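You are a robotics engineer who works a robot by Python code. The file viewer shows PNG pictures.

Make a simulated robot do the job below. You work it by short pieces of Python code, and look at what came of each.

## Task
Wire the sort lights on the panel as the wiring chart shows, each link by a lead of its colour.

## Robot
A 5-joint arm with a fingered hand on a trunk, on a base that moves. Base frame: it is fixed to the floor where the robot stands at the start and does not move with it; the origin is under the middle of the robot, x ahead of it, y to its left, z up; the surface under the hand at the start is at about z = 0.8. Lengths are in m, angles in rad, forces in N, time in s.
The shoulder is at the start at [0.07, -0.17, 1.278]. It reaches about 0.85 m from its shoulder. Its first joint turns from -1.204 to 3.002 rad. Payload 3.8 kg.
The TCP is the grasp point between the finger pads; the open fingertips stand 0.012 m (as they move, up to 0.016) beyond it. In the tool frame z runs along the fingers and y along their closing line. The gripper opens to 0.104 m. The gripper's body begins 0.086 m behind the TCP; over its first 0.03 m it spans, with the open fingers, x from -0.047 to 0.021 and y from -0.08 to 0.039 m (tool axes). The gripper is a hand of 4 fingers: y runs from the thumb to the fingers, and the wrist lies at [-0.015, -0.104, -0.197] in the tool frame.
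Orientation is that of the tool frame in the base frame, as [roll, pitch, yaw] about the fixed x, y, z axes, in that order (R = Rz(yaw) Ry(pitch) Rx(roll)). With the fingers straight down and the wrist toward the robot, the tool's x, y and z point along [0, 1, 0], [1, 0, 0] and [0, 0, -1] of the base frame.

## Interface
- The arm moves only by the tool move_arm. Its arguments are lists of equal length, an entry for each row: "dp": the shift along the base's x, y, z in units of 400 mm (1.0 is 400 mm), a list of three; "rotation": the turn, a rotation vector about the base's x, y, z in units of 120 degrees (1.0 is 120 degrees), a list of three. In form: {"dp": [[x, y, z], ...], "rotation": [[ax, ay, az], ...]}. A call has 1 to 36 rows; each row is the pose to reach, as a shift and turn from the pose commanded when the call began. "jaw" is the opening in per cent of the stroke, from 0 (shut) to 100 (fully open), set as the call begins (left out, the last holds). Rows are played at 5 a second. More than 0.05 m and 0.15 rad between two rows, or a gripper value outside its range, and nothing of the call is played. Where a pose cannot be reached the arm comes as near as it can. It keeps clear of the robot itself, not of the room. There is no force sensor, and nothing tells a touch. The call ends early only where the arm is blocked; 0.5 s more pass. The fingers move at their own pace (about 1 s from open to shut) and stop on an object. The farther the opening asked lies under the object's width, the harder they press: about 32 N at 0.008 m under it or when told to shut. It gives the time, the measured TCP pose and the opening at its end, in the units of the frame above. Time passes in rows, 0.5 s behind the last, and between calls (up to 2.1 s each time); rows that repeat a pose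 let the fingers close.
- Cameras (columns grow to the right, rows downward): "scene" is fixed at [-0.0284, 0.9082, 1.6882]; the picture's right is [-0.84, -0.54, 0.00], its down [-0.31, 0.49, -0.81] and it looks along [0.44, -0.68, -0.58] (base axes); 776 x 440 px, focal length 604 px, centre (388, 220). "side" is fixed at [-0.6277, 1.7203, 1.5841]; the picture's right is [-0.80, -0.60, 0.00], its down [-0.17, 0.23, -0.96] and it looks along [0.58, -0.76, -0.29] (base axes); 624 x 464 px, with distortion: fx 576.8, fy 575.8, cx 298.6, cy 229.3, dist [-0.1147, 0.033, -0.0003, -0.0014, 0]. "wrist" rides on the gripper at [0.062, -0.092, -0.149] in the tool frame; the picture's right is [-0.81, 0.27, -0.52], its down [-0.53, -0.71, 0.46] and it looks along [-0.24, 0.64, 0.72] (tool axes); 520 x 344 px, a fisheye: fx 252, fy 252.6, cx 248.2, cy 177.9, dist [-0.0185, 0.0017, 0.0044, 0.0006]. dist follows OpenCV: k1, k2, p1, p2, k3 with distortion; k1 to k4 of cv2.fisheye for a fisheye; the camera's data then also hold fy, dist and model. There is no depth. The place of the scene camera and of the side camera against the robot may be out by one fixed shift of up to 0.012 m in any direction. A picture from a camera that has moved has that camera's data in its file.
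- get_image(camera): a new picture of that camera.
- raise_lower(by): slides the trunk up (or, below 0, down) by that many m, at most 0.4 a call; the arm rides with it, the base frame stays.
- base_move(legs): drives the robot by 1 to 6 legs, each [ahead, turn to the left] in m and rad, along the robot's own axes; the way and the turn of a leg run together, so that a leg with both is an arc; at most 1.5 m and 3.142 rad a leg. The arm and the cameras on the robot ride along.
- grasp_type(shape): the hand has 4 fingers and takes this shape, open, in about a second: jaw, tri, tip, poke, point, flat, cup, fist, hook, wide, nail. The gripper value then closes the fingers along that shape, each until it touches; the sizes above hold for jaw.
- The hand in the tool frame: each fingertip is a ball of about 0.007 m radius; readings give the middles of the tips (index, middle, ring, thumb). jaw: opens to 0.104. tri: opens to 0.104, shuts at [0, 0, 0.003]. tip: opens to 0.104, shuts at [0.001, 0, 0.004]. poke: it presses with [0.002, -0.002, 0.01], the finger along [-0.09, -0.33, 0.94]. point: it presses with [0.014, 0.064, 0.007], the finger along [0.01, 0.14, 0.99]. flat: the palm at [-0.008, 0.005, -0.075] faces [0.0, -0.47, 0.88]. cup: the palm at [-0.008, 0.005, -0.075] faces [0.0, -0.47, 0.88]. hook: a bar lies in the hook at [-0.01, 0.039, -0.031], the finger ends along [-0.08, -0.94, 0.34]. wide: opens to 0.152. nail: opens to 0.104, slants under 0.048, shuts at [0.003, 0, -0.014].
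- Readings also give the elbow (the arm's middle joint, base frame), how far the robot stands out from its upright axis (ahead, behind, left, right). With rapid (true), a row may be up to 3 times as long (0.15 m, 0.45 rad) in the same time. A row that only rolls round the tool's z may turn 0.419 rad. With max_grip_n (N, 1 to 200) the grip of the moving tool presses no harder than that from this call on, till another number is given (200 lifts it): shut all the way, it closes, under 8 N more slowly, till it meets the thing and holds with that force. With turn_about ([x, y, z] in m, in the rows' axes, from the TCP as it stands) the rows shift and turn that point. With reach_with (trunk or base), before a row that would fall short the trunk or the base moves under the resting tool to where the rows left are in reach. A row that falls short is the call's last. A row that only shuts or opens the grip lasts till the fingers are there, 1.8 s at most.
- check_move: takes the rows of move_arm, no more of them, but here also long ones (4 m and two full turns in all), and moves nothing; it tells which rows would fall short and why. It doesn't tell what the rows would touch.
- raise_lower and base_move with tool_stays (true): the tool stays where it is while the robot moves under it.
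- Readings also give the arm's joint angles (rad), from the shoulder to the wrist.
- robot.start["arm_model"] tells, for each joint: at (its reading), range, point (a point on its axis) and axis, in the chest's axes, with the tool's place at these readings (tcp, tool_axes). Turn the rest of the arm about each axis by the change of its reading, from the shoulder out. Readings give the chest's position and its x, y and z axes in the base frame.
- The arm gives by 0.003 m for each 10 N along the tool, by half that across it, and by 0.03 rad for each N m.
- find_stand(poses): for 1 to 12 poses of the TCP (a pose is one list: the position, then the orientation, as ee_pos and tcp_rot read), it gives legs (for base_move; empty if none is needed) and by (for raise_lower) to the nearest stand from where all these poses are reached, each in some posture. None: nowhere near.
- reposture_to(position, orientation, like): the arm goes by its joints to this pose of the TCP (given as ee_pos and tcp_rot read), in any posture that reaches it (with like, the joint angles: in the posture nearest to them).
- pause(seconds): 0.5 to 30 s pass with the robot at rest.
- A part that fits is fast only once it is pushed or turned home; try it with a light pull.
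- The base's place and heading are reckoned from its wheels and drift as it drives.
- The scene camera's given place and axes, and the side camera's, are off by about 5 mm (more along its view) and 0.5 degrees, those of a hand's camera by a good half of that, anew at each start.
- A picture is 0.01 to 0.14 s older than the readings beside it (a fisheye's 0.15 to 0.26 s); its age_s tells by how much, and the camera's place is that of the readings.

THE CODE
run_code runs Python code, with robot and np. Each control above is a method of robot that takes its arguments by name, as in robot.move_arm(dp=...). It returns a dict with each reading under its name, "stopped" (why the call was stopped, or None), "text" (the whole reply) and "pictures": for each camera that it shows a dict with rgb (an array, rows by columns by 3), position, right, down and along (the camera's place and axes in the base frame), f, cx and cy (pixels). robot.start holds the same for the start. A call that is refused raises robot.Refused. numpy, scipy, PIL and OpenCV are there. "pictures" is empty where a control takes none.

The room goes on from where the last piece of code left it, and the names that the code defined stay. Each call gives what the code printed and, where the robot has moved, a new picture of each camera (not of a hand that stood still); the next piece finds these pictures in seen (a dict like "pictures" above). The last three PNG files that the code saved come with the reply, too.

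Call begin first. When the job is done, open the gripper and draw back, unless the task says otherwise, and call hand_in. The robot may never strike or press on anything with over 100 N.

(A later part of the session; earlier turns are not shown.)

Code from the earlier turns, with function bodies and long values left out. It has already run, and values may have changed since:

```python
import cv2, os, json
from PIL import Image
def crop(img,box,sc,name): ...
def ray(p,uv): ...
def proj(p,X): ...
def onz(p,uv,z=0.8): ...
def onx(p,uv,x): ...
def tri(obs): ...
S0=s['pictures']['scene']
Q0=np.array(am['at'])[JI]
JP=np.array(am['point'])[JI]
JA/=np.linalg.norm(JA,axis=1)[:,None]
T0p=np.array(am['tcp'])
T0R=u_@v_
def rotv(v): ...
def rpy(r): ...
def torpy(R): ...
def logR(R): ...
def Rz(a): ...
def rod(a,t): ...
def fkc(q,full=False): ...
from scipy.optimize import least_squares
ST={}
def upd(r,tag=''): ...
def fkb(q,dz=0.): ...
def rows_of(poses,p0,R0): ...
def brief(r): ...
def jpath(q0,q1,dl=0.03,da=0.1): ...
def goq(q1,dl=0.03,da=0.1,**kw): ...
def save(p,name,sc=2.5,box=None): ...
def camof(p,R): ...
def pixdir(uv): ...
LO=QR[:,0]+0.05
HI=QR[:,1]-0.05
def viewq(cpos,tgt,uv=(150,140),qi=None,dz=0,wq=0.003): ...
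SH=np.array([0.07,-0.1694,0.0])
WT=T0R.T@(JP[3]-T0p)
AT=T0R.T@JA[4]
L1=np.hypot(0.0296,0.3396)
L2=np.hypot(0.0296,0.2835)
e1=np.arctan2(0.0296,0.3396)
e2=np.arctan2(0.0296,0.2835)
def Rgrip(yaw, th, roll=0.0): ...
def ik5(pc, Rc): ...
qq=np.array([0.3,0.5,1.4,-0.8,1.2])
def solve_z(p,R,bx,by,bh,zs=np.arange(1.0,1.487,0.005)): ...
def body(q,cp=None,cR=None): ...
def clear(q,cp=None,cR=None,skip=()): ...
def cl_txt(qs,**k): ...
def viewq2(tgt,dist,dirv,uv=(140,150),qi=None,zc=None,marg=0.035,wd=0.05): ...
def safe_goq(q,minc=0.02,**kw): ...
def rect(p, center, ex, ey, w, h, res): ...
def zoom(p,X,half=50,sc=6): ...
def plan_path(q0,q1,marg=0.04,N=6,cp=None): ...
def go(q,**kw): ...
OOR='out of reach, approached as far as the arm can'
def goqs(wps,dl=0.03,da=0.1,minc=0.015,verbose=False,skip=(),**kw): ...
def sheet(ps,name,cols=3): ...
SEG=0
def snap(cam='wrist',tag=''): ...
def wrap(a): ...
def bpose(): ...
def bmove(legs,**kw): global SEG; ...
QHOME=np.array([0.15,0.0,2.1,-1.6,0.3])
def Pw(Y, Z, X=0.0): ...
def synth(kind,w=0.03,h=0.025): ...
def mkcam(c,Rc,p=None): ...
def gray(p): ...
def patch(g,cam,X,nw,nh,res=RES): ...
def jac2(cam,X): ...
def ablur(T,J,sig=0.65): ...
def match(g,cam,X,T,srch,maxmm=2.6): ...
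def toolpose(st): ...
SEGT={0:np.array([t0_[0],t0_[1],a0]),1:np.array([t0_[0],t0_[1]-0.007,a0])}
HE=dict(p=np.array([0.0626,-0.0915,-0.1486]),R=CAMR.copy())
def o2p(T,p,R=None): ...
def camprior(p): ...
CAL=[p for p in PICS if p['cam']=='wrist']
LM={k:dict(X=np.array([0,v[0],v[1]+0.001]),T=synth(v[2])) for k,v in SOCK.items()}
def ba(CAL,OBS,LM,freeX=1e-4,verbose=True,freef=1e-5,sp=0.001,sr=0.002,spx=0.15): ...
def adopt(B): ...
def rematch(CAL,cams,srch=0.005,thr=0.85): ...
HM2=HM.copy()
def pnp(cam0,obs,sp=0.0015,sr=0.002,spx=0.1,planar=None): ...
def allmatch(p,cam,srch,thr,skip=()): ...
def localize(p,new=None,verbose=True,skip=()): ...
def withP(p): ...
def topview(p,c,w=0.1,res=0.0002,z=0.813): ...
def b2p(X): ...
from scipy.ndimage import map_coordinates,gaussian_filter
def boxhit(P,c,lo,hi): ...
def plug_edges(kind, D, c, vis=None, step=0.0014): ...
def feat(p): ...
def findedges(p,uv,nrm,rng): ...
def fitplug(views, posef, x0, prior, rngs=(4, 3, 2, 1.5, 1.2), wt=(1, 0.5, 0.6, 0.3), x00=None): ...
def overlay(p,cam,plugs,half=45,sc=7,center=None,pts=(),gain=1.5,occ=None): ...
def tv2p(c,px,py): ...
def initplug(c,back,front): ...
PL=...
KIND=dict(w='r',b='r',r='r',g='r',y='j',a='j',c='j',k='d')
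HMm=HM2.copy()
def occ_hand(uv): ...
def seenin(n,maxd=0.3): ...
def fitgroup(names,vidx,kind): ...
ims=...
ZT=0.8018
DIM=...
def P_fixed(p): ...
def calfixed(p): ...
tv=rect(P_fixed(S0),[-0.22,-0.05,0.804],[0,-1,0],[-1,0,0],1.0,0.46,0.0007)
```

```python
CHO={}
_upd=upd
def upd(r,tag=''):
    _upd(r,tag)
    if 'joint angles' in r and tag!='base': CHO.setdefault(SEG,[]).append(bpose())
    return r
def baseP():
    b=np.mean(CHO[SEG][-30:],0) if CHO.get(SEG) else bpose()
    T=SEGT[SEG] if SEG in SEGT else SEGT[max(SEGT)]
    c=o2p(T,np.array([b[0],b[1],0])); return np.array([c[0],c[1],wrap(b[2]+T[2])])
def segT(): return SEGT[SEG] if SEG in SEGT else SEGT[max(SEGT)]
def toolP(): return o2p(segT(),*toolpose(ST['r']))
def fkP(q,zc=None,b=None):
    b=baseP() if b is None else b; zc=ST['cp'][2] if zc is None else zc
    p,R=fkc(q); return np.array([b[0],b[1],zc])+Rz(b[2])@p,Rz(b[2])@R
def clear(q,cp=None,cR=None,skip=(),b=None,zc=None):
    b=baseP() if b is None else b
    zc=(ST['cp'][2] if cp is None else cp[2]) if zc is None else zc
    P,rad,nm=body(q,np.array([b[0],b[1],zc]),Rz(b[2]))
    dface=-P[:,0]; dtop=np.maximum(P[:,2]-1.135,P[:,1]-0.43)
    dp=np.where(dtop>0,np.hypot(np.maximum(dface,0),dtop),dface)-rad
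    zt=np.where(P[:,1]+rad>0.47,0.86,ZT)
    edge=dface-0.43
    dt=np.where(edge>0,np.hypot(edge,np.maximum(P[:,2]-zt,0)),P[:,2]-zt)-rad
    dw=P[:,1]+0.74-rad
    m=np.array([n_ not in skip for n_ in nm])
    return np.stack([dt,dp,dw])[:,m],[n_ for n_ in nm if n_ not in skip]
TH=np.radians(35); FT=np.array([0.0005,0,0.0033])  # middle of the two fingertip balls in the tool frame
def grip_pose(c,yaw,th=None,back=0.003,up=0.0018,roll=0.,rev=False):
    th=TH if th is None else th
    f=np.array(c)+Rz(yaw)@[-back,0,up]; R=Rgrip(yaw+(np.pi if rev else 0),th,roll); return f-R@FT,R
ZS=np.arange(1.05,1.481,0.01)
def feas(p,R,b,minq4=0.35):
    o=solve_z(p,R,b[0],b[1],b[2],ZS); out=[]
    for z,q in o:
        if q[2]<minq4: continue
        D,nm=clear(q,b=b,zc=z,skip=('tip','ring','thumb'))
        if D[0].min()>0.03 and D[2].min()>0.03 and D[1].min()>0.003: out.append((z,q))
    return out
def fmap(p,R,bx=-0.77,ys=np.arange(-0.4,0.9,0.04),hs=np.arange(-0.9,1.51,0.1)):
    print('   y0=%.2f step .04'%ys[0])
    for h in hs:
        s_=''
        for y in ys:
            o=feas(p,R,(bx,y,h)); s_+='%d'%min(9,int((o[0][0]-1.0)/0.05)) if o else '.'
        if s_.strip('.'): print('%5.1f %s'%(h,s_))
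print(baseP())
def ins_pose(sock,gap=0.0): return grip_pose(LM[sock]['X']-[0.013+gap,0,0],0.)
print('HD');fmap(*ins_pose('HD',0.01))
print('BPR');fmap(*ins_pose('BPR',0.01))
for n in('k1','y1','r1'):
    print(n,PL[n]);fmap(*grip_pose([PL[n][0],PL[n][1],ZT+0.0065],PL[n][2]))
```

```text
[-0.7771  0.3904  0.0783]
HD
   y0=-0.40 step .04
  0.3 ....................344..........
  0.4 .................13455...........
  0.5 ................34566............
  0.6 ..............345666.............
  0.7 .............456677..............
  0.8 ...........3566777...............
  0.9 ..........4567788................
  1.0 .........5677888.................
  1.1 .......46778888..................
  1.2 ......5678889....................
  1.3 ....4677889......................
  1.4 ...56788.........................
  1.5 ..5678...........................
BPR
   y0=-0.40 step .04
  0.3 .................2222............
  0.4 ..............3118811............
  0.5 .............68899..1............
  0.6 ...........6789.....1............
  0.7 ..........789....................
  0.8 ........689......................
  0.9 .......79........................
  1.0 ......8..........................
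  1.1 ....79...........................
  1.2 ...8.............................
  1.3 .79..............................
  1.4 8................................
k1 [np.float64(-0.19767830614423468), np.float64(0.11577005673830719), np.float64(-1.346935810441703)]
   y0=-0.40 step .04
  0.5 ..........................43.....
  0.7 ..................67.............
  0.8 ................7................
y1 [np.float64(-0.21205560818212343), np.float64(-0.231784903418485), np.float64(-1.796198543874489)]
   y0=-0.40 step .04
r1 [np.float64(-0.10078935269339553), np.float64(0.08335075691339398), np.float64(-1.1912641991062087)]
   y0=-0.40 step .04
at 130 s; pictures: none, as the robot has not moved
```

```python
def ik5v(P,R):
    # vectorised: P (...,3) chest frame, R one rotation
    w=P+R@WT-SH; d2=(w*w).sum(-1); c=(d2-L1*L1-L2*L2)/(2*L1*L2); ok=abs(c)<1
    q4=np.arccos(np.clip(c,-1,1))+e1+e2
    fx=0.0296-0.0296*np.cos(q4)+0.2835*np.sin(q4); fz=-0.3396-0.0296*np.sin(q4)-0.2835*np.cos(q4)
    ok&=(fz<0)&(abs(w[...,1])<abs(fz)); q2=np.arcsin(np.clip(w[...,1]/fz,-1,1))
    q1=wrap(np.arctan2(w[...,2],w[...,0])-np.arctan2(fz*np.cos(q2),fx))
    def inv(v):
        x,y,z=v
        x,z=x*np.cos(q1)+z*np.sin(q1),-x*np.sin(q1)+z*np.cos(q1)
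        y,z=y*np.cos(q2)-z*np.sin(q2),y*np.sin(q2)+z*np.cos(q2)
        x,z=x*np.cos(q4)+z*np.sin(q4),-x*np.sin(q4)+z*np.cos(q4)
        return x,y,z
    a=inv(R@AT); q6=np.arctan2(a[0],-a[2]); off=np.arcsin(np.clip(a[1],-1,1))
    x=inv(R[:,0]); xx_=x[0]*np.cos(q6)+x[2]*np.sin(q6); q7=np.arctan2(xx_,x[1])
    return np.stack([q1,q2,q4,q6,q7],-1),off,ok
print(ik5v(fkc(qq)[0][None],fkc(qq)[1]))
def relset(yaw,th,zt=ZT+0.008,roll=0.,tol=0.0):
    R=Rgrip(yaw,th,roll); xs=np.arange(0.2,0.85,0.02);ys=np.arange(-0.8,0.4,0.02);zs=np.arange(1.0,1.481,0.01)
    X,Y,Z=np.meshgrid(xs,ys,zs,indexing='ij'); q,off,ok=ik5v(np.stack([X,Y,zt-Z],-1),R)
    ok&=(q>LO).all(-1)&(q<HI).all(-1)&(q[...,2]>0.35)
    ez=Z-0.34*np.cos(q[...,1])*np.cos(q[...,0]); ok&=ez>0.89
    cr=ok[...,1:]&ok[...,:-1]&((off[...,1:]*off[...,:-1]<=0)|(abs(off[...,1:])<tol))
    m=cr.any(-1); return X[...,0][m],Y[...,0][m],q[...,1:,:][cr]
for th in (0,20,35):
  for yaw in np.arange(-3.0,1.9,0.25):
    x,y,q=relset(yaw,np.radians(th))
    if len(x): print(th,'%.2f'%yaw,len(x),'x %.2f..%.2f y %.2f..%.2f'%(x.min(),x.max(),y.min(),y.max()),q.mean(0).round(2))
```

```text
(array([[ 0.3   ,  0.5002,  1.4003, -0.8004,  1.2   ]]), array([0.0001]), array([ True]))
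0 -1.50 6 x 0.36..0.46 y -0.64..-0.28 [ 0.78  0.36  0.43 -1.84  2.73]
0 -1.25 48 x 0.20..0.42 y -0.76..-0.30 [ 0.45  0.44  0.68 -1.72  2.49]
0 -1.00 77 x 0.20..0.40 y -0.80..-0.36 [ 0.33  0.55  0.83 -1.65  2.24]
0 -0.75 102 x 0.20..0.42 y -0.78..-0.40 [ 0.23  0.61  0.96 -1.57  2.04]
0 -0.50 130 x 0.20..0.44 y -0.80..-0.40 [ 0.16  0.65  1.05 -1.46  1.86]
0 -0.25 160 x 0.20..0.46 y -0.80..-0.40 [ 0.07  0.67  1.16 -1.36  1.71]
0 0.00 189 x 0.20..0.50 y -0.72..-0.38 [-0.03  0.67  1.3  -1.28  1.59]
0 0.25 205 x 0.20..0.56 y -0.72..-0.38 [-0.07  0.68  1.4  -1.2   1.43]
0 0.50 190 x 0.20..0.60 y -0.68..-0.34 [-0.09  0.66  1.45 -1.1   1.25]
0 0.75 177 x 0.20..0.66 y -0.80..-0.32 [-0.17  0.67  1.47 -0.92  1.13]
0 1.00 179 x 0.20..0.72 y -0.80..-0.28 [-0.34  0.74  1.46 -0.66  1.08]
0 1.25 188 x 0.20..0.74 y -0.76..-0.24 [-0.51  0.8   1.49 -0.42  1.01]
0 1.50 163 x 0.20..0.66 y -0.76..-0.18 [-0.76  0.96  1.59 -0.19  1.01]
0 1.75 136 x 0.20..0.72 y -0.72..-0.08 [-0.78  1.05  1.55 -0.03  0.91]
20 -1.75 14 x 0.20..0.36 y -0.70..-0.32 [ 0.49  0.56  0.66 -1.81  1.17]
20 -1.50 50 x 0.24..0.36 y -0.76..-0.50 [ 0.44  0.63  0.63 -1.63  2.74]
20 -1.25 102 x 0.20..0.38 y -0.80..-0.44 [ 0.22  0.65  0.87 -1.55  2.62]
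20 -1.00 134 x 0.20..0.42 y -0.80..-0.44 [ 0.11  0.68  1.01 -1.46  2.47]
20 -0.75 163 x 0.20..0.44 y -0.80..-0.44 [ 0.01  0.71  1.15 -1.37  2.35]
20 -0.50 203 x 0.20..0.50 y -0.80..-0.42 [-0.05  0.75  1.29 -1.29  2.2 ]
20 -0.25 228 x 0.20..0.54 y -0.74..-0.40 [-0.16  0.77  1.41 -1.19  2.1 ]
20 0.00 208 x 0.20..0.60 y -0.70..-0.38 [-0.12  0.76  1.42 -1.07  1.9 ]
20 0.25 202 x 0.20..0.66 y -0.80..-0.34 [-0.18  0.76  1.38 -0.84  1.78]
20 0.50 208 x 0.20..0.74 y -0.80..-0.32 [-0.29  0.79  1.33 -0.57  1.69]
20 0.75 216 x 0.20..0.78 y -0.78..-0.26 [-0.43  0.82  1.34 -0.33  1.6 ]
20 1.00 216 x 0.20..0.80 y -0.76..-0.20 [-0.66  0.93  1.41 -0.07  1.57]
20 1.25 198 x 0.20..0.78 y -0.72..-0.08 [-0.79  1.01  1.55  0.02  1.47]
20 1.50 140 x 0.20..0.34 y -0.70..-0.22 [-0.91  1.2   1.55  0.26  1.48]
20 1.75 42 x 0.20..0.32 y -0.64..-0.22 [-0.92  1.29  1.61  0.33  1.38]
35 -2.25 3 x 0.20..0.30 y -0.18..-0.16 [ 0.34 -0.06  0.6  -1.79 -2.21]
35 -2.00 32 x 0.20..0.30 y -0.76..-0.38 [ 0.32  0.41  0.63 -1.76 -2.61]
35 -1.75 20 x 0.20..0.30 y -0.80..-0.48 [ 0.42  0.84  0.61 -1.68  1.96]
35 -1.50 40 x 0.20..0.32 y -0.80..-0.64 [ 0.32  0.83  0.72 -1.56  2.79]
35 -1.25 84 x 0.20..0.36 y -0.80..-0.58 [ 0.15  0.82  0.92 -1.46  2.73]
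35 -1.00 125 x 0.20..0.42 y -0.80..-0.54 [ 0.02  0.83  1.13 -1.4   2.65]
35 -0.75 168 x 0.20..0.46 y -0.80..-0.50 [-0.08  0.86  1.24 -1.27  2.55]
35 -0.50 197 x 0.20..0.52 y -0.80..-0.46 [-0.11  0.89  1.33 -1.15  2.43]
35 -0.25 185 x 0.20..0.58 y -0.80..-0.42 [-0.09  0.87  1.39 -1.04  2.26]
35 0.00 178 x 0.20..0.66 y -0.80..-0.40 [-0.08  0.84  1.31 -0.8   2.09]
35 0.25 197 x 0.20..0.74 y -0.80..-0.36 [-0.2   0.85  1.19 -0.43  2.02]
35 0.50 237 x 0.20..0.78 y -0.80..-0.30 [-0.34  0.87  1.14 -0.12  1.94]
35 0.75 267 x 0.20..0.82 y -0.76..-0.22 [-0.5   0.88  1.23  0.08  1.84]
35 1.00 282 x 0.20..0.58 y -0.72..-0.08 [-0.72  0.94  1.44  0.19  1.75]
35 1.25 226 x 0.20..0.40 y -0.68..-0.18 [-0.82  1.12  1.49  0.35  1.76]
35 1.50 148 x 0.20..0.36 y -0.66..-0.18 [-0.89  1.23  1.51  0.5   1.68]
35 1.75 35 x 0.20..0.30 y -0.58..-0.20 [-0.92  1.31  1.55  0.6   1.58]
at 130 s; pictures: none, as the robot has not moved
```

```python
def rodv(a,t):
    K=np.array([[0,-a[2],a[1]],[a[2],0,-a[0]],[-a[1],a[0],0]])
    return np.eye(3)+np.sin(t)[:,None,None]*K+(1-np.cos(t))[:,None,None]*(K@K)
def fkv(Q):
    n=len(Q);R=np.tile(np.eye(3),(n,1,1));t=np.zeros((n,3));pts=[]
    for i in range(5):
        pts.append(R@JP[i]+t); Ri=rodv(JA[i],Q[:,i]-Q0[i]); ti=JP[i]-Ri@JP[i]
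        t=np.einsum('nij,nj->ni',R,ti)+t;R=R@Ri
    return R@T0p+t,R@T0R,pts[2],pts[3]
rng_=np.random.default_rng(0); keep=[]
for it in range(16):
    Q=rng_.uniform([-0.6,-0.12,0.35,-1.95,-2.95],[1.6,1.4,2.45,1.0,2.95],(400000,5)); p,R,el,wr=fkv(Q)
    f=p+R@FT; zc=ZT+0.009-f[:,2]
    ok=(zc>1.02)&(zc<1.475)&(R[:,2,2]<-0.55)&(abs(R[:,2,1])<0.5)&(el[:,2]+zc>0.9)&(wr[:,2]+zc>0.89)&(R[:,2,0]<0.68)&(np.hypot(f[:,0],f[:,1])>0.38)&(f[:,0]>0.05)
    keep.append((Q[ok],f[ok],R[ok],zc[ok]))
SQ,SF,SR,SZ=[np.concatenate([k[i] for k in keep]) for i in range(4)]
Sroll=np.arcsin(-SR[:,2,1]); Syaw=np.arctan2(SR[:,0,1],-SR[:,1,1]); Sth=np.arctan2(SR[:,2,0],-SR[:,2,2])
print(len(SQ))
def worldF(b): return SF[:,:2]@Rz(b[2])[:2,:2].T+b[:2]
for h in (0.0,0.3,0.6,0.9):
    b=np.array([-0.77,0,h]); F=worldF(b); m0=(F[:,0]>-0.33)&(F[:,0]<-0.1)
    print('h',h)
    for nm,m in (('A exact',(abs(Sroll)<0.05)&(abs(Sth-0.6)<0.08)),('level any th',abs(Sroll)<0.06),('loose',abs(Sroll)<0.35)):
        m=m&m0; yw=wrap(Syaw[m]+h-1)+1; s_=''
        for y0 in np.arange(-1.75,3.6,0.35):
            k=abs(yw-y0)<0.175
            if k.sum()>2: s_+=' %.1f:[%.2f,%.2f]'%(y0,*np.percentile(F[m][k,1],[3,97]))
        print('  ',nm,s_)
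```

```text
538259
h 0.0
   A exact  -0.7:[-0.83,-0.60] -0.3:[-0.82,-0.50] 0.0:[-0.70,-0.44] 0.4:[-0.56,-0.33] 0.7:[-0.40,-0.15] 1.1:[-0.17,-0.06]
   level any th  -1.8:[-0.44,-0.13] -1.4:[-0.47,-0.17] -1.0:[-0.69,-0.21] -0.7:[-0.81,-0.55] -0.3:[-0.80,-0.51] 0.0:[-0.73,-0.44] 0.4:[-0.70,-0.35] 0.7:[-0.73,-0.19] 1.1:[-0.75,-0.09] 1.4:[-0.75,-0.10] 1.8:[-0.66,-0.11] 2.1:[-0.57,-0.12] 2.5:[-0.56,-0.12] 2.8:[-0.57,-0.32]
   loose  -1.8:[-0.64,-0.12] -1.4:[-0.69,-0.14] -1.0:[-0.75,-0.13] -0.7:[-0.78,-0.29] -0.3:[-0.80,-0.40] 0.0:[-0.77,-0.35] 0.4:[-0.73,-0.27] 0.7:[-0.72,-0.15] 1.1:[-0.76,-0.09] 1.4:[-0.76,-0.10] 1.8:[-0.68,-0.11] 2.1:[-0.60,-0.12] 2.5:[-0.56,-0.12] 2.8:[-0.55,-0.12] 3.2:[-0.47,-0.26]
h 0.3
   A exact  -1.8:[-0.67,-0.22] -1.4:[-0.73,-0.56] -1.0:[-0.76,-0.50] -0.7:[-0.74,-0.44] -0.3:[-0.70,-0.37] 0.0:[-0.66,-0.31] 0.4:[-0.63,-0.25] 0.7:[-0.58,-0.16] 1.1:[-0.40,0.04] 1.4:[-0.01,0.14]
   level any th  -1.8:[-0.68,-0.03] -1.4:[-0.72,-0.02] -1.0:[-0.75,-0.11] -0.7:[-0.73,-0.23] -0.3:[-0.69,-0.35] 0.0:[-0.67,-0.32] 0.4:[-0.67,-0.26] 0.7:[-0.70,-0.19] 1.1:[-0.71,-0.01] 1.4:[-0.71,0.07] 1.8:[-0.72,0.06] 2.1:[-0.69,0.05] 2.5:[-0.62,0.05] 2.8:[-0.56,0.06] 3.2:[-0.47,-0.16]
   loose  -1.8:[-0.67,0.01] -1.4:[-0.73,0.00] -1.0:[-0.74,-0.04] -0.7:[-0.75,-0.07] -0.3:[-0.75,-0.19] 0.0:[-0.73,-0.23] 0.4:[-0.72,-0.19] 0.7:[-0.72,-0.11] 1.1:[-0.73,0.01] 1.4:[-0.73,0.07] 1.8:[-0.71,0.07] 2.1:[-0.67,0.06] 2.5:[-0.60,0.05] 2.8:[-0.52,0.06] 3.2:[-0.44,0.06] 3.5:[-0.27,-0.11]
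h 0.6
   A exact  -1.8:[-0.61,-0.18] -1.4:[-0.56,-0.11] -1.0:[-0.61,-0.33] -0.7:[-0.56,-0.30] -0.3:[-0.59,-0.26] 0.0:[-0.62,-0.19] 0.4:[-0.61,-0.13] 0.7:[-0.54,-0.06] 1.1:[-0.47,0.03] 1.4:[-0.34,0.27] 1.8:[0.19,0.39]
   level any th  -1.8:[-0.61,-0.13] -1.4:[-0.57,0.08] -1.0:[-0.60,-0.01] -0.7:[-0.56,0.03] -0.3:[-0.55,-0.06] 0.0:[-0.57,-0.18] 0.4:[-0.58,-0.14] 0.7:[-0.58,-0.09] 1.1:[-0.58,-0.01] 1.4:[-0.59,0.20] 1.8:[-0.60,0.30] 2.1:[-0.55,0.29] 2.5:[-0.49,0.27] 2.8:[-0.43,0.27] 3.2:[-0.36,0.29] 3.5:[-0.10,0.01]
   loose  -1.8:[-0.39,0.16] -1.4:[-0.59,0.17] -1.0:[-0.62,0.10] -0.7:[-0.61,0.12] -0.3:[-0.60,0.06] 0.0:[-0.60,-0.04] 0.4:[-0.60,-0.06] 0.7:[-0.61,-0.02] 1.1:[-0.61,0.09] 1.4:[-0.59,0.24] 1.8:[-0.56,0.29] 2.1:[-0.53,0.29] 2.5:[-0.49,0.28] 2.8:[-0.42,0.27] 3.2:[-0.31,0.28] 3.5:[-0.23,0.06]
h 0.9
   A exact  -1.4:[-0.09,0.08] -1.0:[-0.22,0.01] -0.7:[-0.29,-0.13] -0.3:[-0.40,-0.11] 0.0:[-0.41,-0.06] 0.4:[-0.44,0.00] 0.7:[-0.06,0.08] 1.1:[-0.26,0.15] 1.4:[-0.26,0.31] 1.8:[-0.13,0.55] 2.1:[0.44,0.62]
   level any th  -1.4:[-0.14,0.15] -1.0:[-0.24,0.18] -0.7:[-0.28,0.18] -0.3:[-0.35,0.17] 0.0:[-0.33,0.08] 0.4:[-0.36,-0.00] 0.7:[-0.36,0.05] 1.1:[-0.37,0.12] 1.4:[-0.36,0.25] 1.8:[-0.33,0.49] 2.1:[-0.29,0.53] 2.5:[-0.29,0.51] 2.8:[-0.23,0.51] 3.2:[-0.20,0.53] 3.5:[-0.15,0.55]
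   loose  -1.8:[-0.03,0.14] -1.4:[-0.14,0.30] -1.0:[-0.29,0.32] -0.7:[-0.34,0.23] -0.3:[-0.36,0.28] 0.0:[-0.37,0.21] 0.4:[-0.38,0.14] 0.7:[-0.38,0.14] 1.1:[-0.37,0.22] 1.4:[-0.34,0.37] 1.8:[-0.29,0.51] 2.1:[-0.27,0.52] 2.5:[-0.26,0.51] 2.8:[-0.22,0.50] 3.2:[-0.17,0.51] 3.5:[-0.08,0.55]
at 130 s; pictures: none, as the robot has not moved
```

```python
def angs(R): return np.arctan2(R[0,1],-R[1,1]),np.arctan2(R[2,0],-R[2,2]),np.arcsin(-R[2,1])
ZMAXC=1.485
def hand_opt(f,yaw,th0,b=None,wth=0.003,wroll=0.1,wyaw=0.1,wxy=1.,zmax=ZMAXC-0.06,zfix=None,qi=None,nstart=3,thr=(-0.75,0.66),mt=0.03,mp=0.015):
    b=baseP() if b is None else np.array(b); f=np.array(f)
    if qi is None:
        fr=Rz(-b[2])[:2,:2]@(f[:2]-b[:2])
        d=((SF[:,:2]-fr)**2).sum(1)+(0.15*wrap(Syaw+b[2]-yaw))**2+(0.15*Sroll)**2+(min(0.15,wth*10)*(Sth-th0))**2+(SZ>zmax)*(SZ-zmax)**2
        if zfix: d=d+(0.3*(SZ+f[2]-ZT-0.009-zfix))**2
        idx=np.argsort(d)[:40][::40//nstart][:nstart]; inits=[np.r_[SQ[i],min(SZ[i]+f[2]-ZT-0.009,zmax-1e-3)] for i in idx]
    else: inits=[np.r_[qi,min(ST['cp'][2],zmax-1e-3)]]
    def res(x):
        zc=zfix or x[5]; p,R=fkP(x[:5],zc,b); y_,t_,r_=angs(R); e=p+R@FT-f
        D,nm=clear(x[:5],b=b,zc=zc,skip=('tip','ring','thumb'))
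        return np.r_[wxy*e[:2],e[2],wyaw*wrap(y_-yaw),wroll*r_,wth*(t_-th0),0.2*max(0,t_-thr[1]),0.2*min(0,t_-thr[0]),np.minimum(D[0]-mt,0),np.minimum(D[1]-mp,0),np.minimum(D[2]-0.04,0),0.0005*(x[5]-ST['cp'][2]),0.01*min(0,x[2]-0.6)]
    best=None; lo=np.r_[LO,1.0];hi=np.r_[HI,zmax]; lo[2]=0.3
    for x0 in inits:
        o=least_squares(res,np.clip(x0,lo+1e-4,hi-1e-4),bounds=(lo,hi),max_nfev=60)
        if best is None or o.cost<best.cost: best=o
    x=best.x; zc=zfix or x[5]; p,R=fkP(x[:5],zc,b); y_,t_,r_=angs(R)
    return dict(q=x[:5],zc=zc,f=p+R@FT,err=p+R@FT-f,yaw=y_,dyaw=wrap(y_-yaw),th=t_,roll=r_,cost=best.cost,p=p,R=R)
def hs(h): return 'q %s zc %.3f err %s dyaw %.2f th %.2f roll %.2f'%(h['q'].round(2),h['zc'],(h['err']*1000).round(1),h['dyaw'],h['th'],h['roll'])
def fpoint(pl,back=0.003,up=0.0018): return np.array([pl[0],pl[1],ZT+0.0065])+Rz(pl[2])@[-back,0,up]
for n,tgt in(('k2',(-0.20,-0.10,0.0)),('k1',(-0.16,0.0,0.0)),('r2',(-0.2,0.08,0)),('r1',(-0.14,0.12,0))):
    for th0 in(-0.2,-0.45):
        h=hand_opt(fpoint(PL[n]),PL[n][2]+np.pi,th0); print(n,'pick ',hs(h))
        g=hand_opt(fpoint(tgt,up=0.004),tgt[2]+np.pi,h['th'],wth=0.03,wroll=0.03,wyaw=0.015,wxy=0.3); print('   place',hs(g))
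```

```text
k2 pick  q [ 0.08  0.21  1.22 -0.53 -0.44] zc 1.425 err [-0.  0. -0.] dyaw -0.00 th -0.50 roll 0.00
   place q [-0.69  2.05  1.13  0.96  0.74] zc 1.000 err [-3.6  1.3  0.1] dyaw -0.16 th -0.53 roll 0.06
k2 pick  q [ 0.07  0.21  1.25 -0.55 -0.44] zc 1.419 err [-0.  0.  0.] dyaw -0.00 th -0.50 roll 0.00
   place q [-0.69  2.05  1.13  0.96  0.73] zc 1.000 err [-3.6  1.3  0.1] dyaw -0.16 th -0.53 roll 0.06
k1 pick  q [ 0.26  0.21  1.02 -0.58 -0.25] zc 1.425 err [-0.  0. -0.] dyaw -0.00 th -0.36 roll 0.00
   place q [-0.72  2.31  1.38  0.66  1.09] zc 1.000 err [-8.3 -0.3  0.3] dyaw -0.29 th -0.41 roll 0.15
k1 pick  q [ 0.21  0.29  1.74 -1.25 -0.25] zc 1.231 err [-0. -0.  0.] dyaw 0.00 th -0.44 roll -0.00
   place q [-0.68  2.26  1.44  0.59  1.02] zc 1.000 err [-8.  -0.4  0.3] dyaw -0.28 th -0.48 roll 0.14
r2 pick  q [ 0.49  0.24  0.6  -0.32 -0.47] zc 1.420 err [-0.  0. -0.] dyaw -0.00 th -0.52 roll 0.00
   place q [-0.55  2.19  1.74  0.45  0.89] zc 1.000 err [-4.5 -1.5  0.1] dyaw -0.12 th -0.54 roll 0.05
r2 pick  q [ 0.49  0.24  0.6  -0.32 -0.47] zc 1.420 err [-0.  0. -0.] dyaw -0.00 th -0.52 roll 0.00
   place q [-0.55  2.19  1.74  0.45  0.89] zc 1.000 err [-4.5 -1.5  0.1] dyaw -0.12 th -0.54 roll 0.05
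r1 pick  q [ 0.58  0.22  0.6  -0.39 -0.53] zc 1.382 err [-0.  0.  0.] dyaw -0.00 th -0.54 roll 0.00
   place q [ 0.41  0.16  0.72 -0.29 -0.87] zc 1.425 err [-0.3  3.8 -0. ] dyaw -0.91 th -0.72 roll 0.11
r1 pick  q [ 0.58  0.22  0.6  -0.39 -0.53] zc 1.382 err [-0.  0.  0.] dyaw -0.00 th -0.55 roll 0.00
   place q [ 0.41  0.16  0.72 -0.29 -0.87] zc 1.425 err [-0.3  3.8 -0. ] dyaw -0.91 th -0.72 roll 0.11
at 130 s; pictures: none, as the robot has not moved
```

```python
HI[1]=1.4
YS=np.arange(-0.4,0.9,0.04); HS=np.arange(-0.6,1.61,0.1); ZS=np.arange(1.05,1.4251,0.0125)
def errmap(f,yaw,ths,bx=-0.77,zs=ZS,ys=YS,hs_=HS,minq4=0.45):
    E=np.full((len(hs_),len(ys)),9.);TB=np.zeros_like(E)
    for i,h in enumerate(hs_):
        Rb=Rz(h)
        for th in ths:
            R=Rgrip(yaw,th); p=np.array(f)-R@FT
            P=np.zeros((len(ys),len(zs),3)); P[...,0]=p[0]-bx;P[...,1]=p[1]-ys[:,None];P[...,2]=p[2]-zs[None]
            q,off,ok=ik5v(P@Rb,Rb.T@R)
            ok&=(q>LO).all(-1)&(q<HI).all(-1)&(q[...,2]>minq4)&(zs[None]-0.34*np.cos(q[...,1])*np.cos(q[...,0])>0.9)
            e=np.where(ok,abs(off),9); e[:,1:][ok[:,1:]&ok[:,:-1]&(off[:,1:]*off[:,:-1]<0)]=0
            e=e.min(1); k=e<E[i]-1e-9; E[i][k]=e[k];TB[i][k]=th
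    return E
def pmap(Es,names):
    print('      '+' | '.join(n.ljust(len(YS)) for n in names))
    for i,h in enumerate(HS):
        l=[''.join('%d'%np.ceil(e/0.04) if e<0.24 else '.' for e in E[i]) for E in Es]
        if any(x.strip('.') for x in l): print('%5.1f '%h+' | '.join(l))
PL['c1']=[-0.085,-0.235,-1.7];PL['c2']=[-0.128,-0.227,-1.75];PL['g1']=[-0.31,0.35,2.3];PL['g2']=[-0.35,0.32,2.3]
thA=[0.5,0.56,0.62]
for grp in(['k1','k2','r1','r2'],['y1','y2','c1','c2'],['a1','a2','g1','g2'],['b1','b2','w1','w2']):
    pmap([errmap(fpoint(PL[n]),PL[n][2],thA) for n in grp],grp)
def insf(s_,gap=0.01): return LM[s_]['X']+[-0.016-gap,0,0.0018]
grp=['HD','BAT','H4','LC_H']
pmap([errmap(insf(s_),0,[0.58],zs=np.arange(1.05,1.48,0.0125)) for s_ in grp],grp)
```

```text
.......
  0.6 .................233....65465.... | ...............65555............. | ....................54446........ | .....................00000.......
  0.7 ...............11111............. | .............5432210............. | ....................10000........ | .....................43456.......
  0.8 ..............211234............. | ............321000123............ | ...................434466........ | .................................
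  0.9 .............42345............... | ............11111346............. | ................................. | ..............11.................
  1.0 ..............56................. | ...........111235................ | ................................. | ..............3..................
  1.1 ................................. | ..........44455.................. | ................................. | .................................
  1.2 ................................. | ..........66..................... | ................................. | .................................
      y1                                | y2                                | c1                                | c2                               
      a1                                | a2                                | g1                                | g2                               
  0.2 ................................. | ...................5453444....... | ................................. | .................................
  0.3 ..................6544322336..... | .................430000002103.... | ................................. | .................................
  0.4 ...........6.....320000000002.... | ................1000000000002.... | ................................. | ...........................6.....
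  0.5 ..........5....5210000000000..... | ..........56...1000000000000..... | ........................645355... | .....................5433411016..
  0.6 ........4356..40000000000005..... | .........3456.10000000000005..... | .....................6222200002.. | ...................53210000010...
  0.7 .......21345610000000000002...... | ........1244520000000000004...... | ...................41000000001... | ..................200000022012...
  0.8 .....1002334300000000000036...... | ......11023320000000000014....... | .......6.........4200000000003... | .......66.......4200000001000....
  0.9 ...2101112230000001110013........ | .....10111110000122221124........ | ....556.........3000000000001.... | ....6456......620000000000002....
  1.0 .43220000110001233333224......... | ..5432100000112344444235......... | ..3456........50000000000001..... | ..43456......600000000000002.....
  1.1 54321000000123445565455.......... | 65543210002234556666546.......... | ..4566.......40000000000002...... | .234556.....400000000000002......
  1.2 432110000133456.................. | 65443210024556......6............ | .6566.......20000000000002....... | 3345566....400000000000012.......
  1.3 3211000014566.................... | 54432100256...................... | .56.......6000000001000135....... | 4455566..61000000122210245.......
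  1.4 2100000046....................... | 433210015........................ | .6.......4000000123323246........ | 5556666660000012334432346........
  1.5 000000046........................ | 32100004......................... | ........3000012344554456......... | 66666655000012445565546..........
  1.6 00000036......................... | 0000004.......................... | ......6200002355666666........... | 666655300012456..................
      b1                                | b2                                | w1                                | w2                               
  0.5 ................................. | ................................. | ........6666..................... | .....65334424....................
  0.6 ................................. | ................................. | ....652213204.................... | ...4310010000....................
  0.7 ................................. | ................................. | ..64210000000.................... | .520000000002....................
  0.8 ................................. | ................................. | 640000000000..................... | 300000000001.....................
  0.9 ................................. | ................................. | 200000000003..................... | 00000000000......................
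  1.0 ................................. | ................................. | 00000000003...................... | 00000000014......................
  1.1 ................................. | ................................. | 0000000014....................... | 0000000026.......................
  1.2 ................................. | ................................. | 000000125........................ | 000000134........................
  1.3 ........6........................ | ........466...................... | 01111235......................... | 23321246.........................
  1.4 .....2466........................ | .....545666...................... | 3332456.......................... | 455445...........................
  1.5 ...545466........................ | ...4113466.6..................... | 55556............................ | ..6.6............................
  1.6 .422344556....................... | .66333444566..................... | ................................. | .................................
      HD                                | BAT                               | H4                                | LC_H                             
  0.1 ....................654.......... | .................654............. | ......................654........ | .........................554.....
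  0.2 ..................643223......... | ...............643223............ | .....................53222....... | .......................64322.....
  0.3 .................5310001......... | ..............5310001............ | ...................6310001....... | .....................64200000....
  0.4 ...............641000024......... | ............641000024............ | ..................42000024....... | ....................520000000....
  0.5 ..............520000135.......... | ...........520000135............. | ................630000024........ | ...................3000001300....
  0.6 .............300000125........... | ..........300000025.............. | ...............400000024......... | .................510001233653....
  0.7 ...........5100000135............ | ........5100000135............... | .............6200000024.......... | ................4000134565.......
  0.8 ..........4000000135............. | .......4000000135................ | ............5000000024........... | ..............6200135............
  0.9 ........620000001356............. | .....620000001356................ | ...........3000000034............ | .............510135..............
  1.0 .......51000000235............... | ....51000000235.................. | .........620000000346............ | ............40025................
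  1.1 ......30000000245................ | ...30000000245................... | ........40000000245.............. | ..........62015..................
  1.2 ....52000001244.................. | .52000001244..................... | ......63000001224................ | .........4003....................
  1.3 ...400000124..................... | 400000124........................ | .....510000023................... | .......62025.....................
  1.4 ..2000014........................ | 000014........................... | ....40000233..................... | ......5103.......................
  1.5 6100134.......................... | 0134............................. | ...300124........................ | .....5005........................
  1.6 10145............................ | 45............................... | ..30146.......................... | ....6015.........................
at 130 s; pictures: none, as the robot has not moved
```

```python
grp=['k1','k2','r1','r2']
pmap([errmap(fpoint(PL[n]),PL[n][2],thA) for n in grp],grp)
for b in([-0.77,0.3,0.6],[-0.77,0.25,0.8]):
  print(b)
  for n,tgt in(('k2',(-0.22,0.02,0.0)),('r1',(-0.16,0.10,0))):
    for th0 in(-0.5,-0.2):
        h=hand_opt(fpoint(PL[n]),PL[n][2]+np.pi,th0,b=b,wth=0.01); print(n,'pick ',hs(h))
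        g=hand_opt(fpoint(tgt,up=0.004),tgt[2]+np.pi,h['th'],b=b,wth=0.03,wroll=0.03,wyaw=0.015,wxy=0.3); print('   place',hs(g))
```

```text
k1                                | k2                                | r1                                | r2                               
  0.2 ................................. | .........................65446... | ................................. | .................................
  0.3 ........................66....... | .......................54210002.. | ................................. | .................................
  0.4 ........................3224..... | .......................10000011.. | ................................. | .................................
  0.5 .................566....10001.... | ........................423355... | ................................. | .....................44345.......
  0.6 .................233....65465.... | ...............65555............. | ....................54446........ | .....................00000.......
  0.7 ...............11111............. | .............5432210............. | ....................10000........ | .....................43456.......
  0.8 ..............211234............. | ............321000123............ | ...................434466........ | .................................
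  0.9 .............42345............... | ............11111346............. | ................................. | ..............11.................
  1.0 ..............56................. | ...........111235................ | ................................. | ..............3..................
  1.1 ................................. | ..........44455.................. | ................................. | .................................
  1.2 ................................. | ..........66..................... | ................................. | .................................
[-0.77, 0.3, 0.6]
k2 pick  q [-0.55  0.98  2.14 -1.19  0.73] zc 1.242 err [ 0. -0.  0.] dyaw 0.00 th -0.50 roll 0.00
   place q [-0.9   1.3   1.37  0.5   0.26] zc 1.304 err [-0. -0.  0.] dyaw -0.00 th -0.50 roll 0.00
k2 pick  q [-0.36  0.57  1.48 -0.58  0.44] zc 1.425 err [-0.  0. -0.] dyaw -0.00 th -0.29 roll -0.00
   place q [-0.95  1.4   1.35  0.55  0.5 ] zc 1.291 err [-1.  -0.3  0. ] dyaw -0.08 th -0.33 roll -0.03
r1 pick  q [-0.    0.63  1.16 -0.63  0.23] zc 1.383 err [ 0. -0.  0.] dyaw 0.00 th -0.50 roll 0.00
   place q [-0.79  1.4   1.56  0.25  0.42] zc 1.254 err [-1.3 -0.5  0. ] dyaw -0.07 th -0.55 roll -0.03
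r1 pick  q [ 0.09  0.57  0.92 -0.46  0.18] zc 1.425 err [-0.  0. -0.] dyaw -0.00 th -0.46 roll -0.00
   place q [-0.78  1.4   1.56  0.25  0.46] zc 1.254 err [-1.7 -0.7  0. ] dyaw -0.10 th -0.53 roll -0.05
[-0.77, 0.25, 0.8]
k2 pick  q [-0.86  1.34  2.23 -1.3   1.32] zc 1.229 err [0. 0. 0.] dyaw -0.00 th -0.50 roll 0.00
   place q [-0.87  1.05  1.25  0.49  0.17] zc 1.363 err [-0. -0.  0.] dyaw -0.00 th -0.50 roll 0.00
k2 pick  q [-0.69  0.91  1.79 -0.7   1.06] zc 1.355 err [0. 0. 0.] dyaw 0.00 th -0.19 roll 0.00
   place q [-1.05  1.34  1.27  0.63  0.6 ] zc 1.316 err [-0.  0.  0.] dyaw -0.00 th -0.19 roll 0.00
r1 pick  q [-0.25  0.8   1.36 -0.77  0.6 ] zc 1.357 err [ 0. -0.  0.] dyaw 0.00 th -0.50 roll 0.00
   place q [-0.83  1.25  1.45  0.28  0.37] zc 1.308 err [-0. -0.  0.] dyaw -0.00 th -0.50 roll -0.00
r1 pick  q [-0.12  0.68  1.03 -0.51  0.5 ] zc 1.425 err [-0.  0. -0.] dyaw -0.00 th -0.42 roll -0.00
   place q [-0.88  1.34  1.44  0.32  0.5 ] zc 1.297 err [-0. -0.  0.] dyaw -0.00 th -0.42 roll -0.00
at 130 s; pictures: none, as the robot has not moved
```

```python
def trunk(z):
    d=z-ST['cp'][2]
    if abs(d)<0.0005: return
    while abs(d)>1e-6:
        s_=float(np.clip(d,-0.4,0.4)); r=upd(robot.raise_lower(by=s_),'trunk'); d-=s_
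        if r['stopped']: print(r['text']); raise Exception('trunk stopped')
def bmove(legs,**kw):
    global SEG
    T=segT().copy()
    r=robot.base_move(legs=[[float(a),float(b)] for a,b in legs],**kw); SEG+=1; SEGT[SEG]=T; upd(r,'b')
    if r['stopped']: print(r['text']); raise Exception('base stopped')
    return r
def turn_to(h,tol=0.02):
    for i in range(3):
        d=wrap(h-baseP()[2])
        if abs(d)<tol: break
        bmove([[0,d]])
def drive_to(x,y,h,tol=0.015):
    b=baseP(); v=np.array([x,y])-b[:2]; L=np.linalg.norm(v)
    if L>tol:
        a=np.arctan2(v[1],v[0]); sg=1
        mid=(b[2]+h)/2
        if abs(wrap(a-mid))>abs(wrap(a+np.pi-mid)): a=wrap(a+np.pi);sg=-1
        turn_to(a,0.012 if L>0.15 else 0.04); b=baseP()
        bmove([[(np.array([x,y])-b[:2])@[np.cos(b[2]),np.sin(b[2])],0]])
    turn_to(h); print('base',baseP(),'t',ST['r']['time_s'])
def viewq3(tgt,dist,dirv,uv=(160,140),qi=None,zc=None,marg=0.05,wd=0.05,b=None,wq=0.002,verbose=True):
    d=HE['R']@pixdir(uv); qi=ST['q'] if qi is None else np.array(qi); dirv=np.array(dirv,float);dirv/=np.linalg.norm(dirv); b=baseP() if b is None else b
    def f(q):
        p,R=fkP(q,zc,b); c=p+R@HE['p']; v=np.array(tgt)-c; L=np.linalg.norm(v); v/=L
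        return np.r_[L-dist,wd*(v-dirv),0.1*(R@d-v),wq*(q-qi),3*np.minimum(clear(q,b=b,zc=zc)[0].ravel()-marg,0)]
    o=least_squares(f,np.clip(qi,LO+1e-3,HI-1e-3),bounds=(LO,HI)); p,R=fkP(o.x,zc,b); c=p+R@HE['p']
    if verbose: print('view q',o.x.round(2),'tcp',p.round(3),'cam',c.round(3),'pix',proj(mkcam(c,R@HE['R']),tgt)[0].round(),cl_txt([o.x],b=b,zc=zc))
    return o.x
def look(tag='',settle=0.5,**k):
    if settle: upd(robot.pause(seconds=settle),'pause')
    p=snap(tag=tag); p['ok']=localize(p,**k); return p
go(QHOME)
drive_to(-0.77,0.19,0.72)
q=viewq3([0,0.05,0.92],0.3,[1,0,-0.6],qi=[0,0.8,1.8,-1.2,1.5],marg=0.08)
go(q); p=look()
print(baseP())
```

```text
base [-0.7706  0.1896  0.7262] t 143.8
view q [-0.71  1.4   1.87 -1.11  1.54] tcp [-0.113 -0.018  1.008] cam [-0.244  0.084  1.091] pix [163. 135.] [(0.189, 'tip'), (0.08, 'tip'), (0.529, 'upper')]
loc n=21 med=0.08 max=0.41 dcam [ 5.   4.5 -0.6] seg [-0.7678 -0.0354  0.0435]
[-0.7662  0.1887  0.7366]
at 150 s; pictures: scene, wrist, side
```

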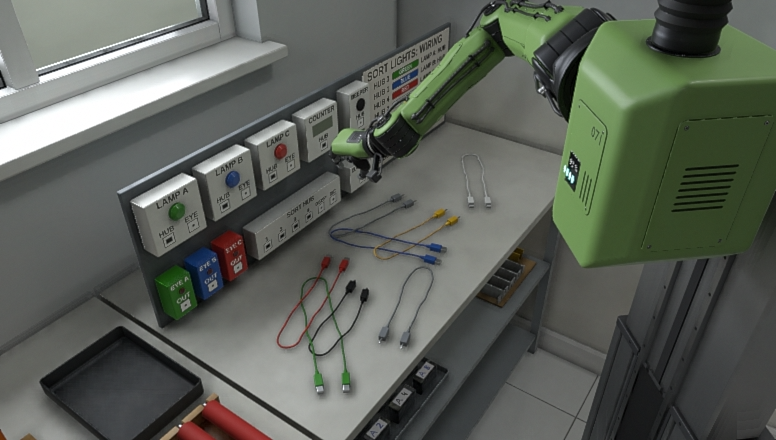

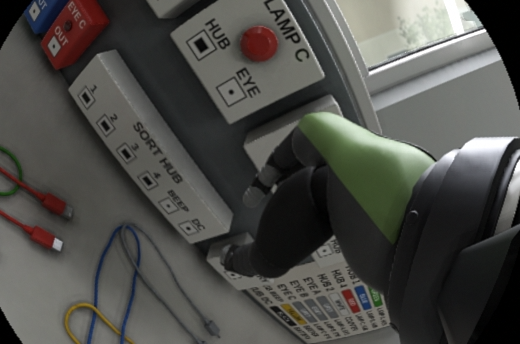

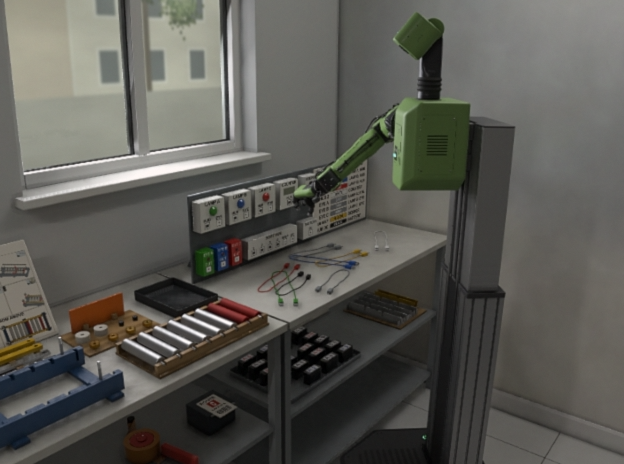

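```python
def goto(q,zc,**kw):
    z0=ST['cp'][2]
    if zc>=z0: trunk(zc); go(q,**kw)
    else:
        go(q,**kw); trunk(zc)
def rel(dp,dR=None,n=None,step=0.01,hold=0,about=None,**kw):
    # straight move given in the panel frame
    a=segT()[2]; dp=Rz(-a)@np.array(dp,float); rv=np.zeros(3) if dR is None else Rz(-a)@np.array(dR,float)
    n=n or max(1,int(np.ceil(max(np.linalg.norm(dp)/step,np.linalg.norm(rv)/0.06))))
    ts=list(np.linspace(0,1,n+1)[1:])+[1.]*hold
    if about is not None: kw['turn_about']=list(map(float,Rz(-a)@about))
    r=upd(robot.move_arm(dp=[list(map(float,dp*t/0.4)) for t in ts],rotation=[list(map(float,rv*t/np.radians(120))) for t in ts],**kw),'rel')
    if r['stopped'] or OOR in r: print('REL:',r['stopped'],r.get(OOR))
    return r
h=hand_opt(fpoint(PL['k2']),PL['k2'][2]+np.pi,-0.42,wth=0.01); print(hs(h))
goto(h['q'],h['zc']+0.06); p=look(); p0=p
print('f',p['tp']+p['tR']@FT-h['f'],np.array(angs(p['tR']))-[h['yaw'],h['th'],0])
for d in ([0,0,-0.02],[0,0,0.02],[0.002,0,0],[0,0.002,0],[0,0,-0.002],[-0.002,-0.002,0.002],[0.02,0,0],[-0.02,0,0]):
    r=rel(d); pn=look(verbose=False)
    print(d,((pn['tp']-p['tp'])*1000).round(2),(logR(pn['tR']@p['tR'].T)*1000).round(1),ST['cp'][2],r['trunk travel left (down, up)'],len(pn.get('O',[]))); p=pn
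```

```text
q [-0.4   0.8   2.23 -1.43  0.65] zc 1.229 err [ 0. -0.  0.] dyaw 0.00 th -0.42 roll 0.00
loc n=15 med=0.07 max=0.11 dcam [ 1.1  0.4 -0.4] seg [-0.7672 -0.0353  0.0437]
f [ 0.0018 -0.0028  0.0587] [-0.0062  0.0002 -0.0037]
REL: None row 2 (row 2: the arm can't take that pose from this posture; short by 0.011 m and 0.017 rad)
[0, 0, -0.02] [ 0.46 -1.33 -8.92] [-2.  10.9  5.7] 1.2887 [-0.741, 0.199] 15
REL: None row 2 (row 2: the arm can't take that pose from this posture; short by 0.011 m and 0.017 rad)
[0, 0, 0.02] [-0.63  0.78  8.62] [ -1.6 -10.3   0.6] 1.2887 [-0.741, 0.199] 15
[0.002, 0, 0] [ 1.52  0.77 -0.19] [ 0.2 -0.9 -0.7] 1.2887 [-0.741, 0.199] 16
[0, 0.002, 0] [ 0.6   1.68 -0.12] [-0.   1.5  0.2] 1.2887 [-0.741, 0.199] 16
[0, 0, -0.002] [ 0.22 -0.19 -1.11] [0.6 0.5 0.5] 1.2887 [-0.741, 0.199] 16
[-0.002, -0.002, 0.002] [-2.22 -1.94  0.96] [-0.2 -0.7  0. ] 1.2887 [-0.741, 0.199] 16
REL: None row 2 (row 2: the arm can't take that pose from this posture; short by 0.011 m and 0.0 rad)
[0.02, 0, 0] [ 8.64  0.76 -0.89] [-2.9 -7.4 -1.7] 1.2887 [-0.741, 0.199] 16
REL: None row 3 (row 3: the arm can't take that pose from this posture; short by 0.008 m and 0.017 rad)
[-0.02, 0, 0] [-11.65  -0.05   1.23] [9.1 9.7 0.5] 1.2887 [-0.741, 0.199] 15
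at 164 s; pictures: scene, wrist, side
```

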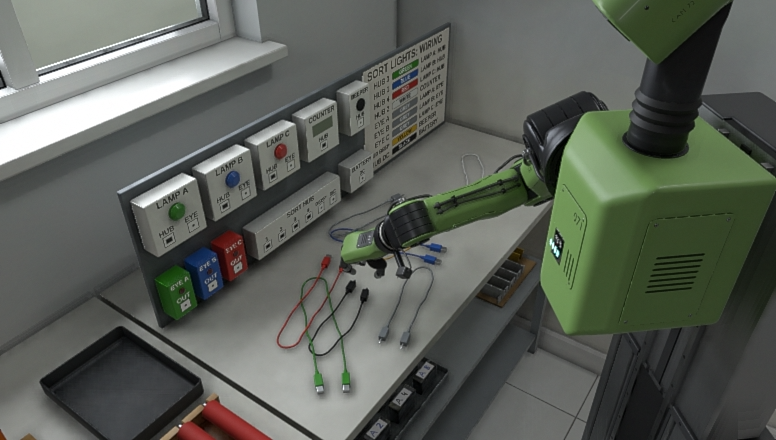

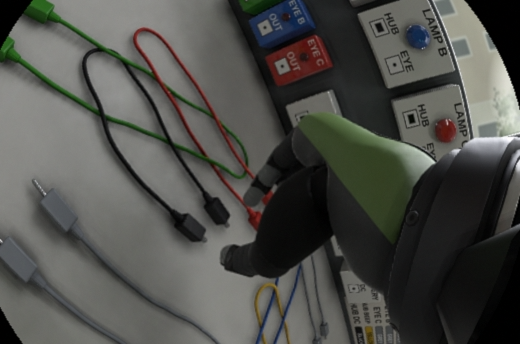

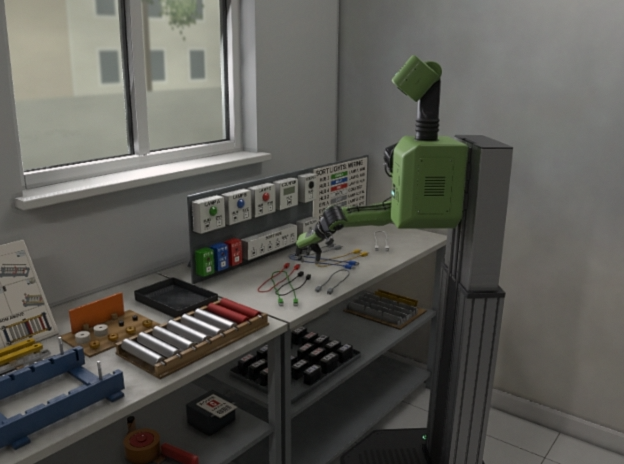

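```python
HSTAT=np.ones((344,520),np.uint8)
cv2.fillPoly(HSTAT,[np.array([(298,112),(330,109),(420,145),(440,140),(520,130),(520,344),(388,344),(382,295),(350,270),(328,235),(300,235),(290,180),(290,130)])],0)
def camT():
    return mkcam(HE['p'],HE['R'])
def handmask(st,grow=1.0):
    M=HSTAT.copy(); ct=camT(); ft=np.array(st['fingertips']); ix,tb=ft[0],ft[3]
    def ball(c,r):
        u=proj(ct,c)[0]; cv2.circle(M,(int(round(u[0]*4)),int(round(u[1]*4))),int(4*(r/np.linalg.norm(c-HE['p'])*255+grow)),0,-1,shift=2)
    for t in np.linspace(0,1,12):
        ball(ix+t*(np.array([0.004,0.045,-0.06])-ix),0.0072+0.006*t)
    m=tb+[0,-0.012,-0.022]
    for t in np.linspace(0,1,8):
        ball(tb+t*(m-tb),0.0072+0.002*t); ball(m+t*(np.array([0,-0.036,-0.055])-m),0.010+0.008*t)
    return M
def occf(p):
    M=handmask(p['st'])
    def occ(uv):
        u=np.clip(np.round(uv).astype(int),0,[519,343]); return M[u[:,1],u[:,0]]==0
    return occ
def coarse(p,cam,kind,pl,dxy=0.008,dyaw=0.3,occ=None,z=None):
    F=feat(p); gx=cv2.Sobel(F,cv2.CV_32F,1,0,ksize=3)/8; gy=cv2.Sobel(F,cv2.CV_32F,0,1,ksize=3)/8
    A=cv2.GaussianBlur(np.dstack([(gx*gx).sum(2),(gx*gy).sum(2),(gy*gy).sum(2)]),(0,0),0.6)
    z=ZT+0.0065 if z is None else z
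    g=np.arange(-dxy,dxy+1e-9,0.0007); DX,DY=np.meshgrid(g,g,indexing='ij'); Dd=np.stack([DX.ravel(),DY.ravel(),0*DX.ravel()],1); best=(-1,)
    for yw in pl[2]+np.arange(-dyaw,dyaw+1e-9,0.05):
        R=Rz(yw);t=np.array([pl[0],pl[1],z]); P,T,G=plug_edges(kind,DIM[kind],R.T@(cam['position']-t),True); k=(G==0)|(G==1)|(G==2); w=np.where(G[k]==0,1,0.4)
        X=P[k]@R.T+t; uv=proj(cam,X); tg=proj(cam,X+1e-4*T[k]@R.T)-uv; tg/=np.linalg.norm(tg,axis=1)[:,None]+1e-12; nx,ny=tg[:,1],-tg[:,0]
        U=proj(cam,(X[None]+Dd[:,None]).reshape(-1,3)); a=cv2.remap(A,U[:,0].reshape(len(Dd),-1).astype(np.float32),U[:,1].reshape(len(Dd),-1).astype(np.float32),cv2.INTER_LINEAR)
        al=a[...,0]*nx*nx+2*a[...,1]*nx*ny+a[...,2]*ny*ny; pe=a[...,0]+a[...,2]-al
        sc_=np.clip(np.sqrt(np.maximum(al-1.5*pe,0)),0,12)
        if occ is not None: sc_=np.where(occ(U).reshape(sc_.shape),1.5,sc_)
        sc_=sc_@w/w.sum(); j=sc_.argmax()
        if sc_[j]>best[0]: best=(sc_[j],[pl[0]+Dd[j,0],pl[1]+Dd[j,1],yw])
    return best
WTK={'r':(1,0.4,0.5,0.25),'j':(1,0.4,0.15,0),'d':(1,0.4,0.2,0)}
def findplug(p,n,dxy=0.005,dyaw=0.2,store=True,verbose=True):
    kind=KIND[n[0]]; cam=p['P']; occ=occf(p)
    sc_,pl=coarse(p,cam,kind,PL[n],dxy,dyaw,occ) if dxy else (0,PL[n])
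    posef=lambda x,iv:[(kind,DIM[kind],Rz(x[2]),np.array([x[0],x[1],ZT+0.0065]))]
    x,sd,q=fitplug([(p,cam,occ)],posef,pl,[.003,.003,.1],rngs=(2,1.5,1.2),wt=WTK[kind])
    if verbose: print(n,x,'moved',((x-PL[n])*[1000,1000,57.3]).round(1),'score %.1f q %.2f'%(sc_,q))
    if store: PL[n]=list(x)
    return overlay(p,cam,posef(x,0),half=42,sc=6,occ=occ)
ims=[findplug(p,'k2'),findplug(p,'k1'),findplug(p,'a1')]
M=handmask(p['st']); im=p['rgb'].copy(); e=cv2.morphologyEx(M,cv2.MORPH_GRADIENT,np.ones((2,2),np.uint8)); im[e>0]=(255,0,0)
z=zoom(dict(rgb=np.clip(p['rgb']*1.6,0,255).astype(np.uint8)),(255,220),63,4)
for c in np.array(p['st']['fingertips'])[[0,3]]:
    u=(proj(camT(),c)[0]-[255,220]+63)*4; cv2.circle(z,(int(u[0]),int(u[1])),int(4*0.007/np.linalg.norm(c-HE['p'])*254),(0,255,0),1)
sheet(ims+[z,zoom(dict(rgb=im),(255,220),63,4)],'a.png')
```

```text
k2 [-0.2385  0.1208 -1.1454] moved [-0.5  0.3  0.5] score 11.2 q 0.62
k1 [-0.1981  0.1164 -1.3072] moved [-0.5  0.7  2.3] score 10.6 q 0.56
a1 [-0.3336  0.189   1.8716] moved [1.5 0.7 0.7] score 7.5 q 0.39
at 164 s; pictures: a.png
```

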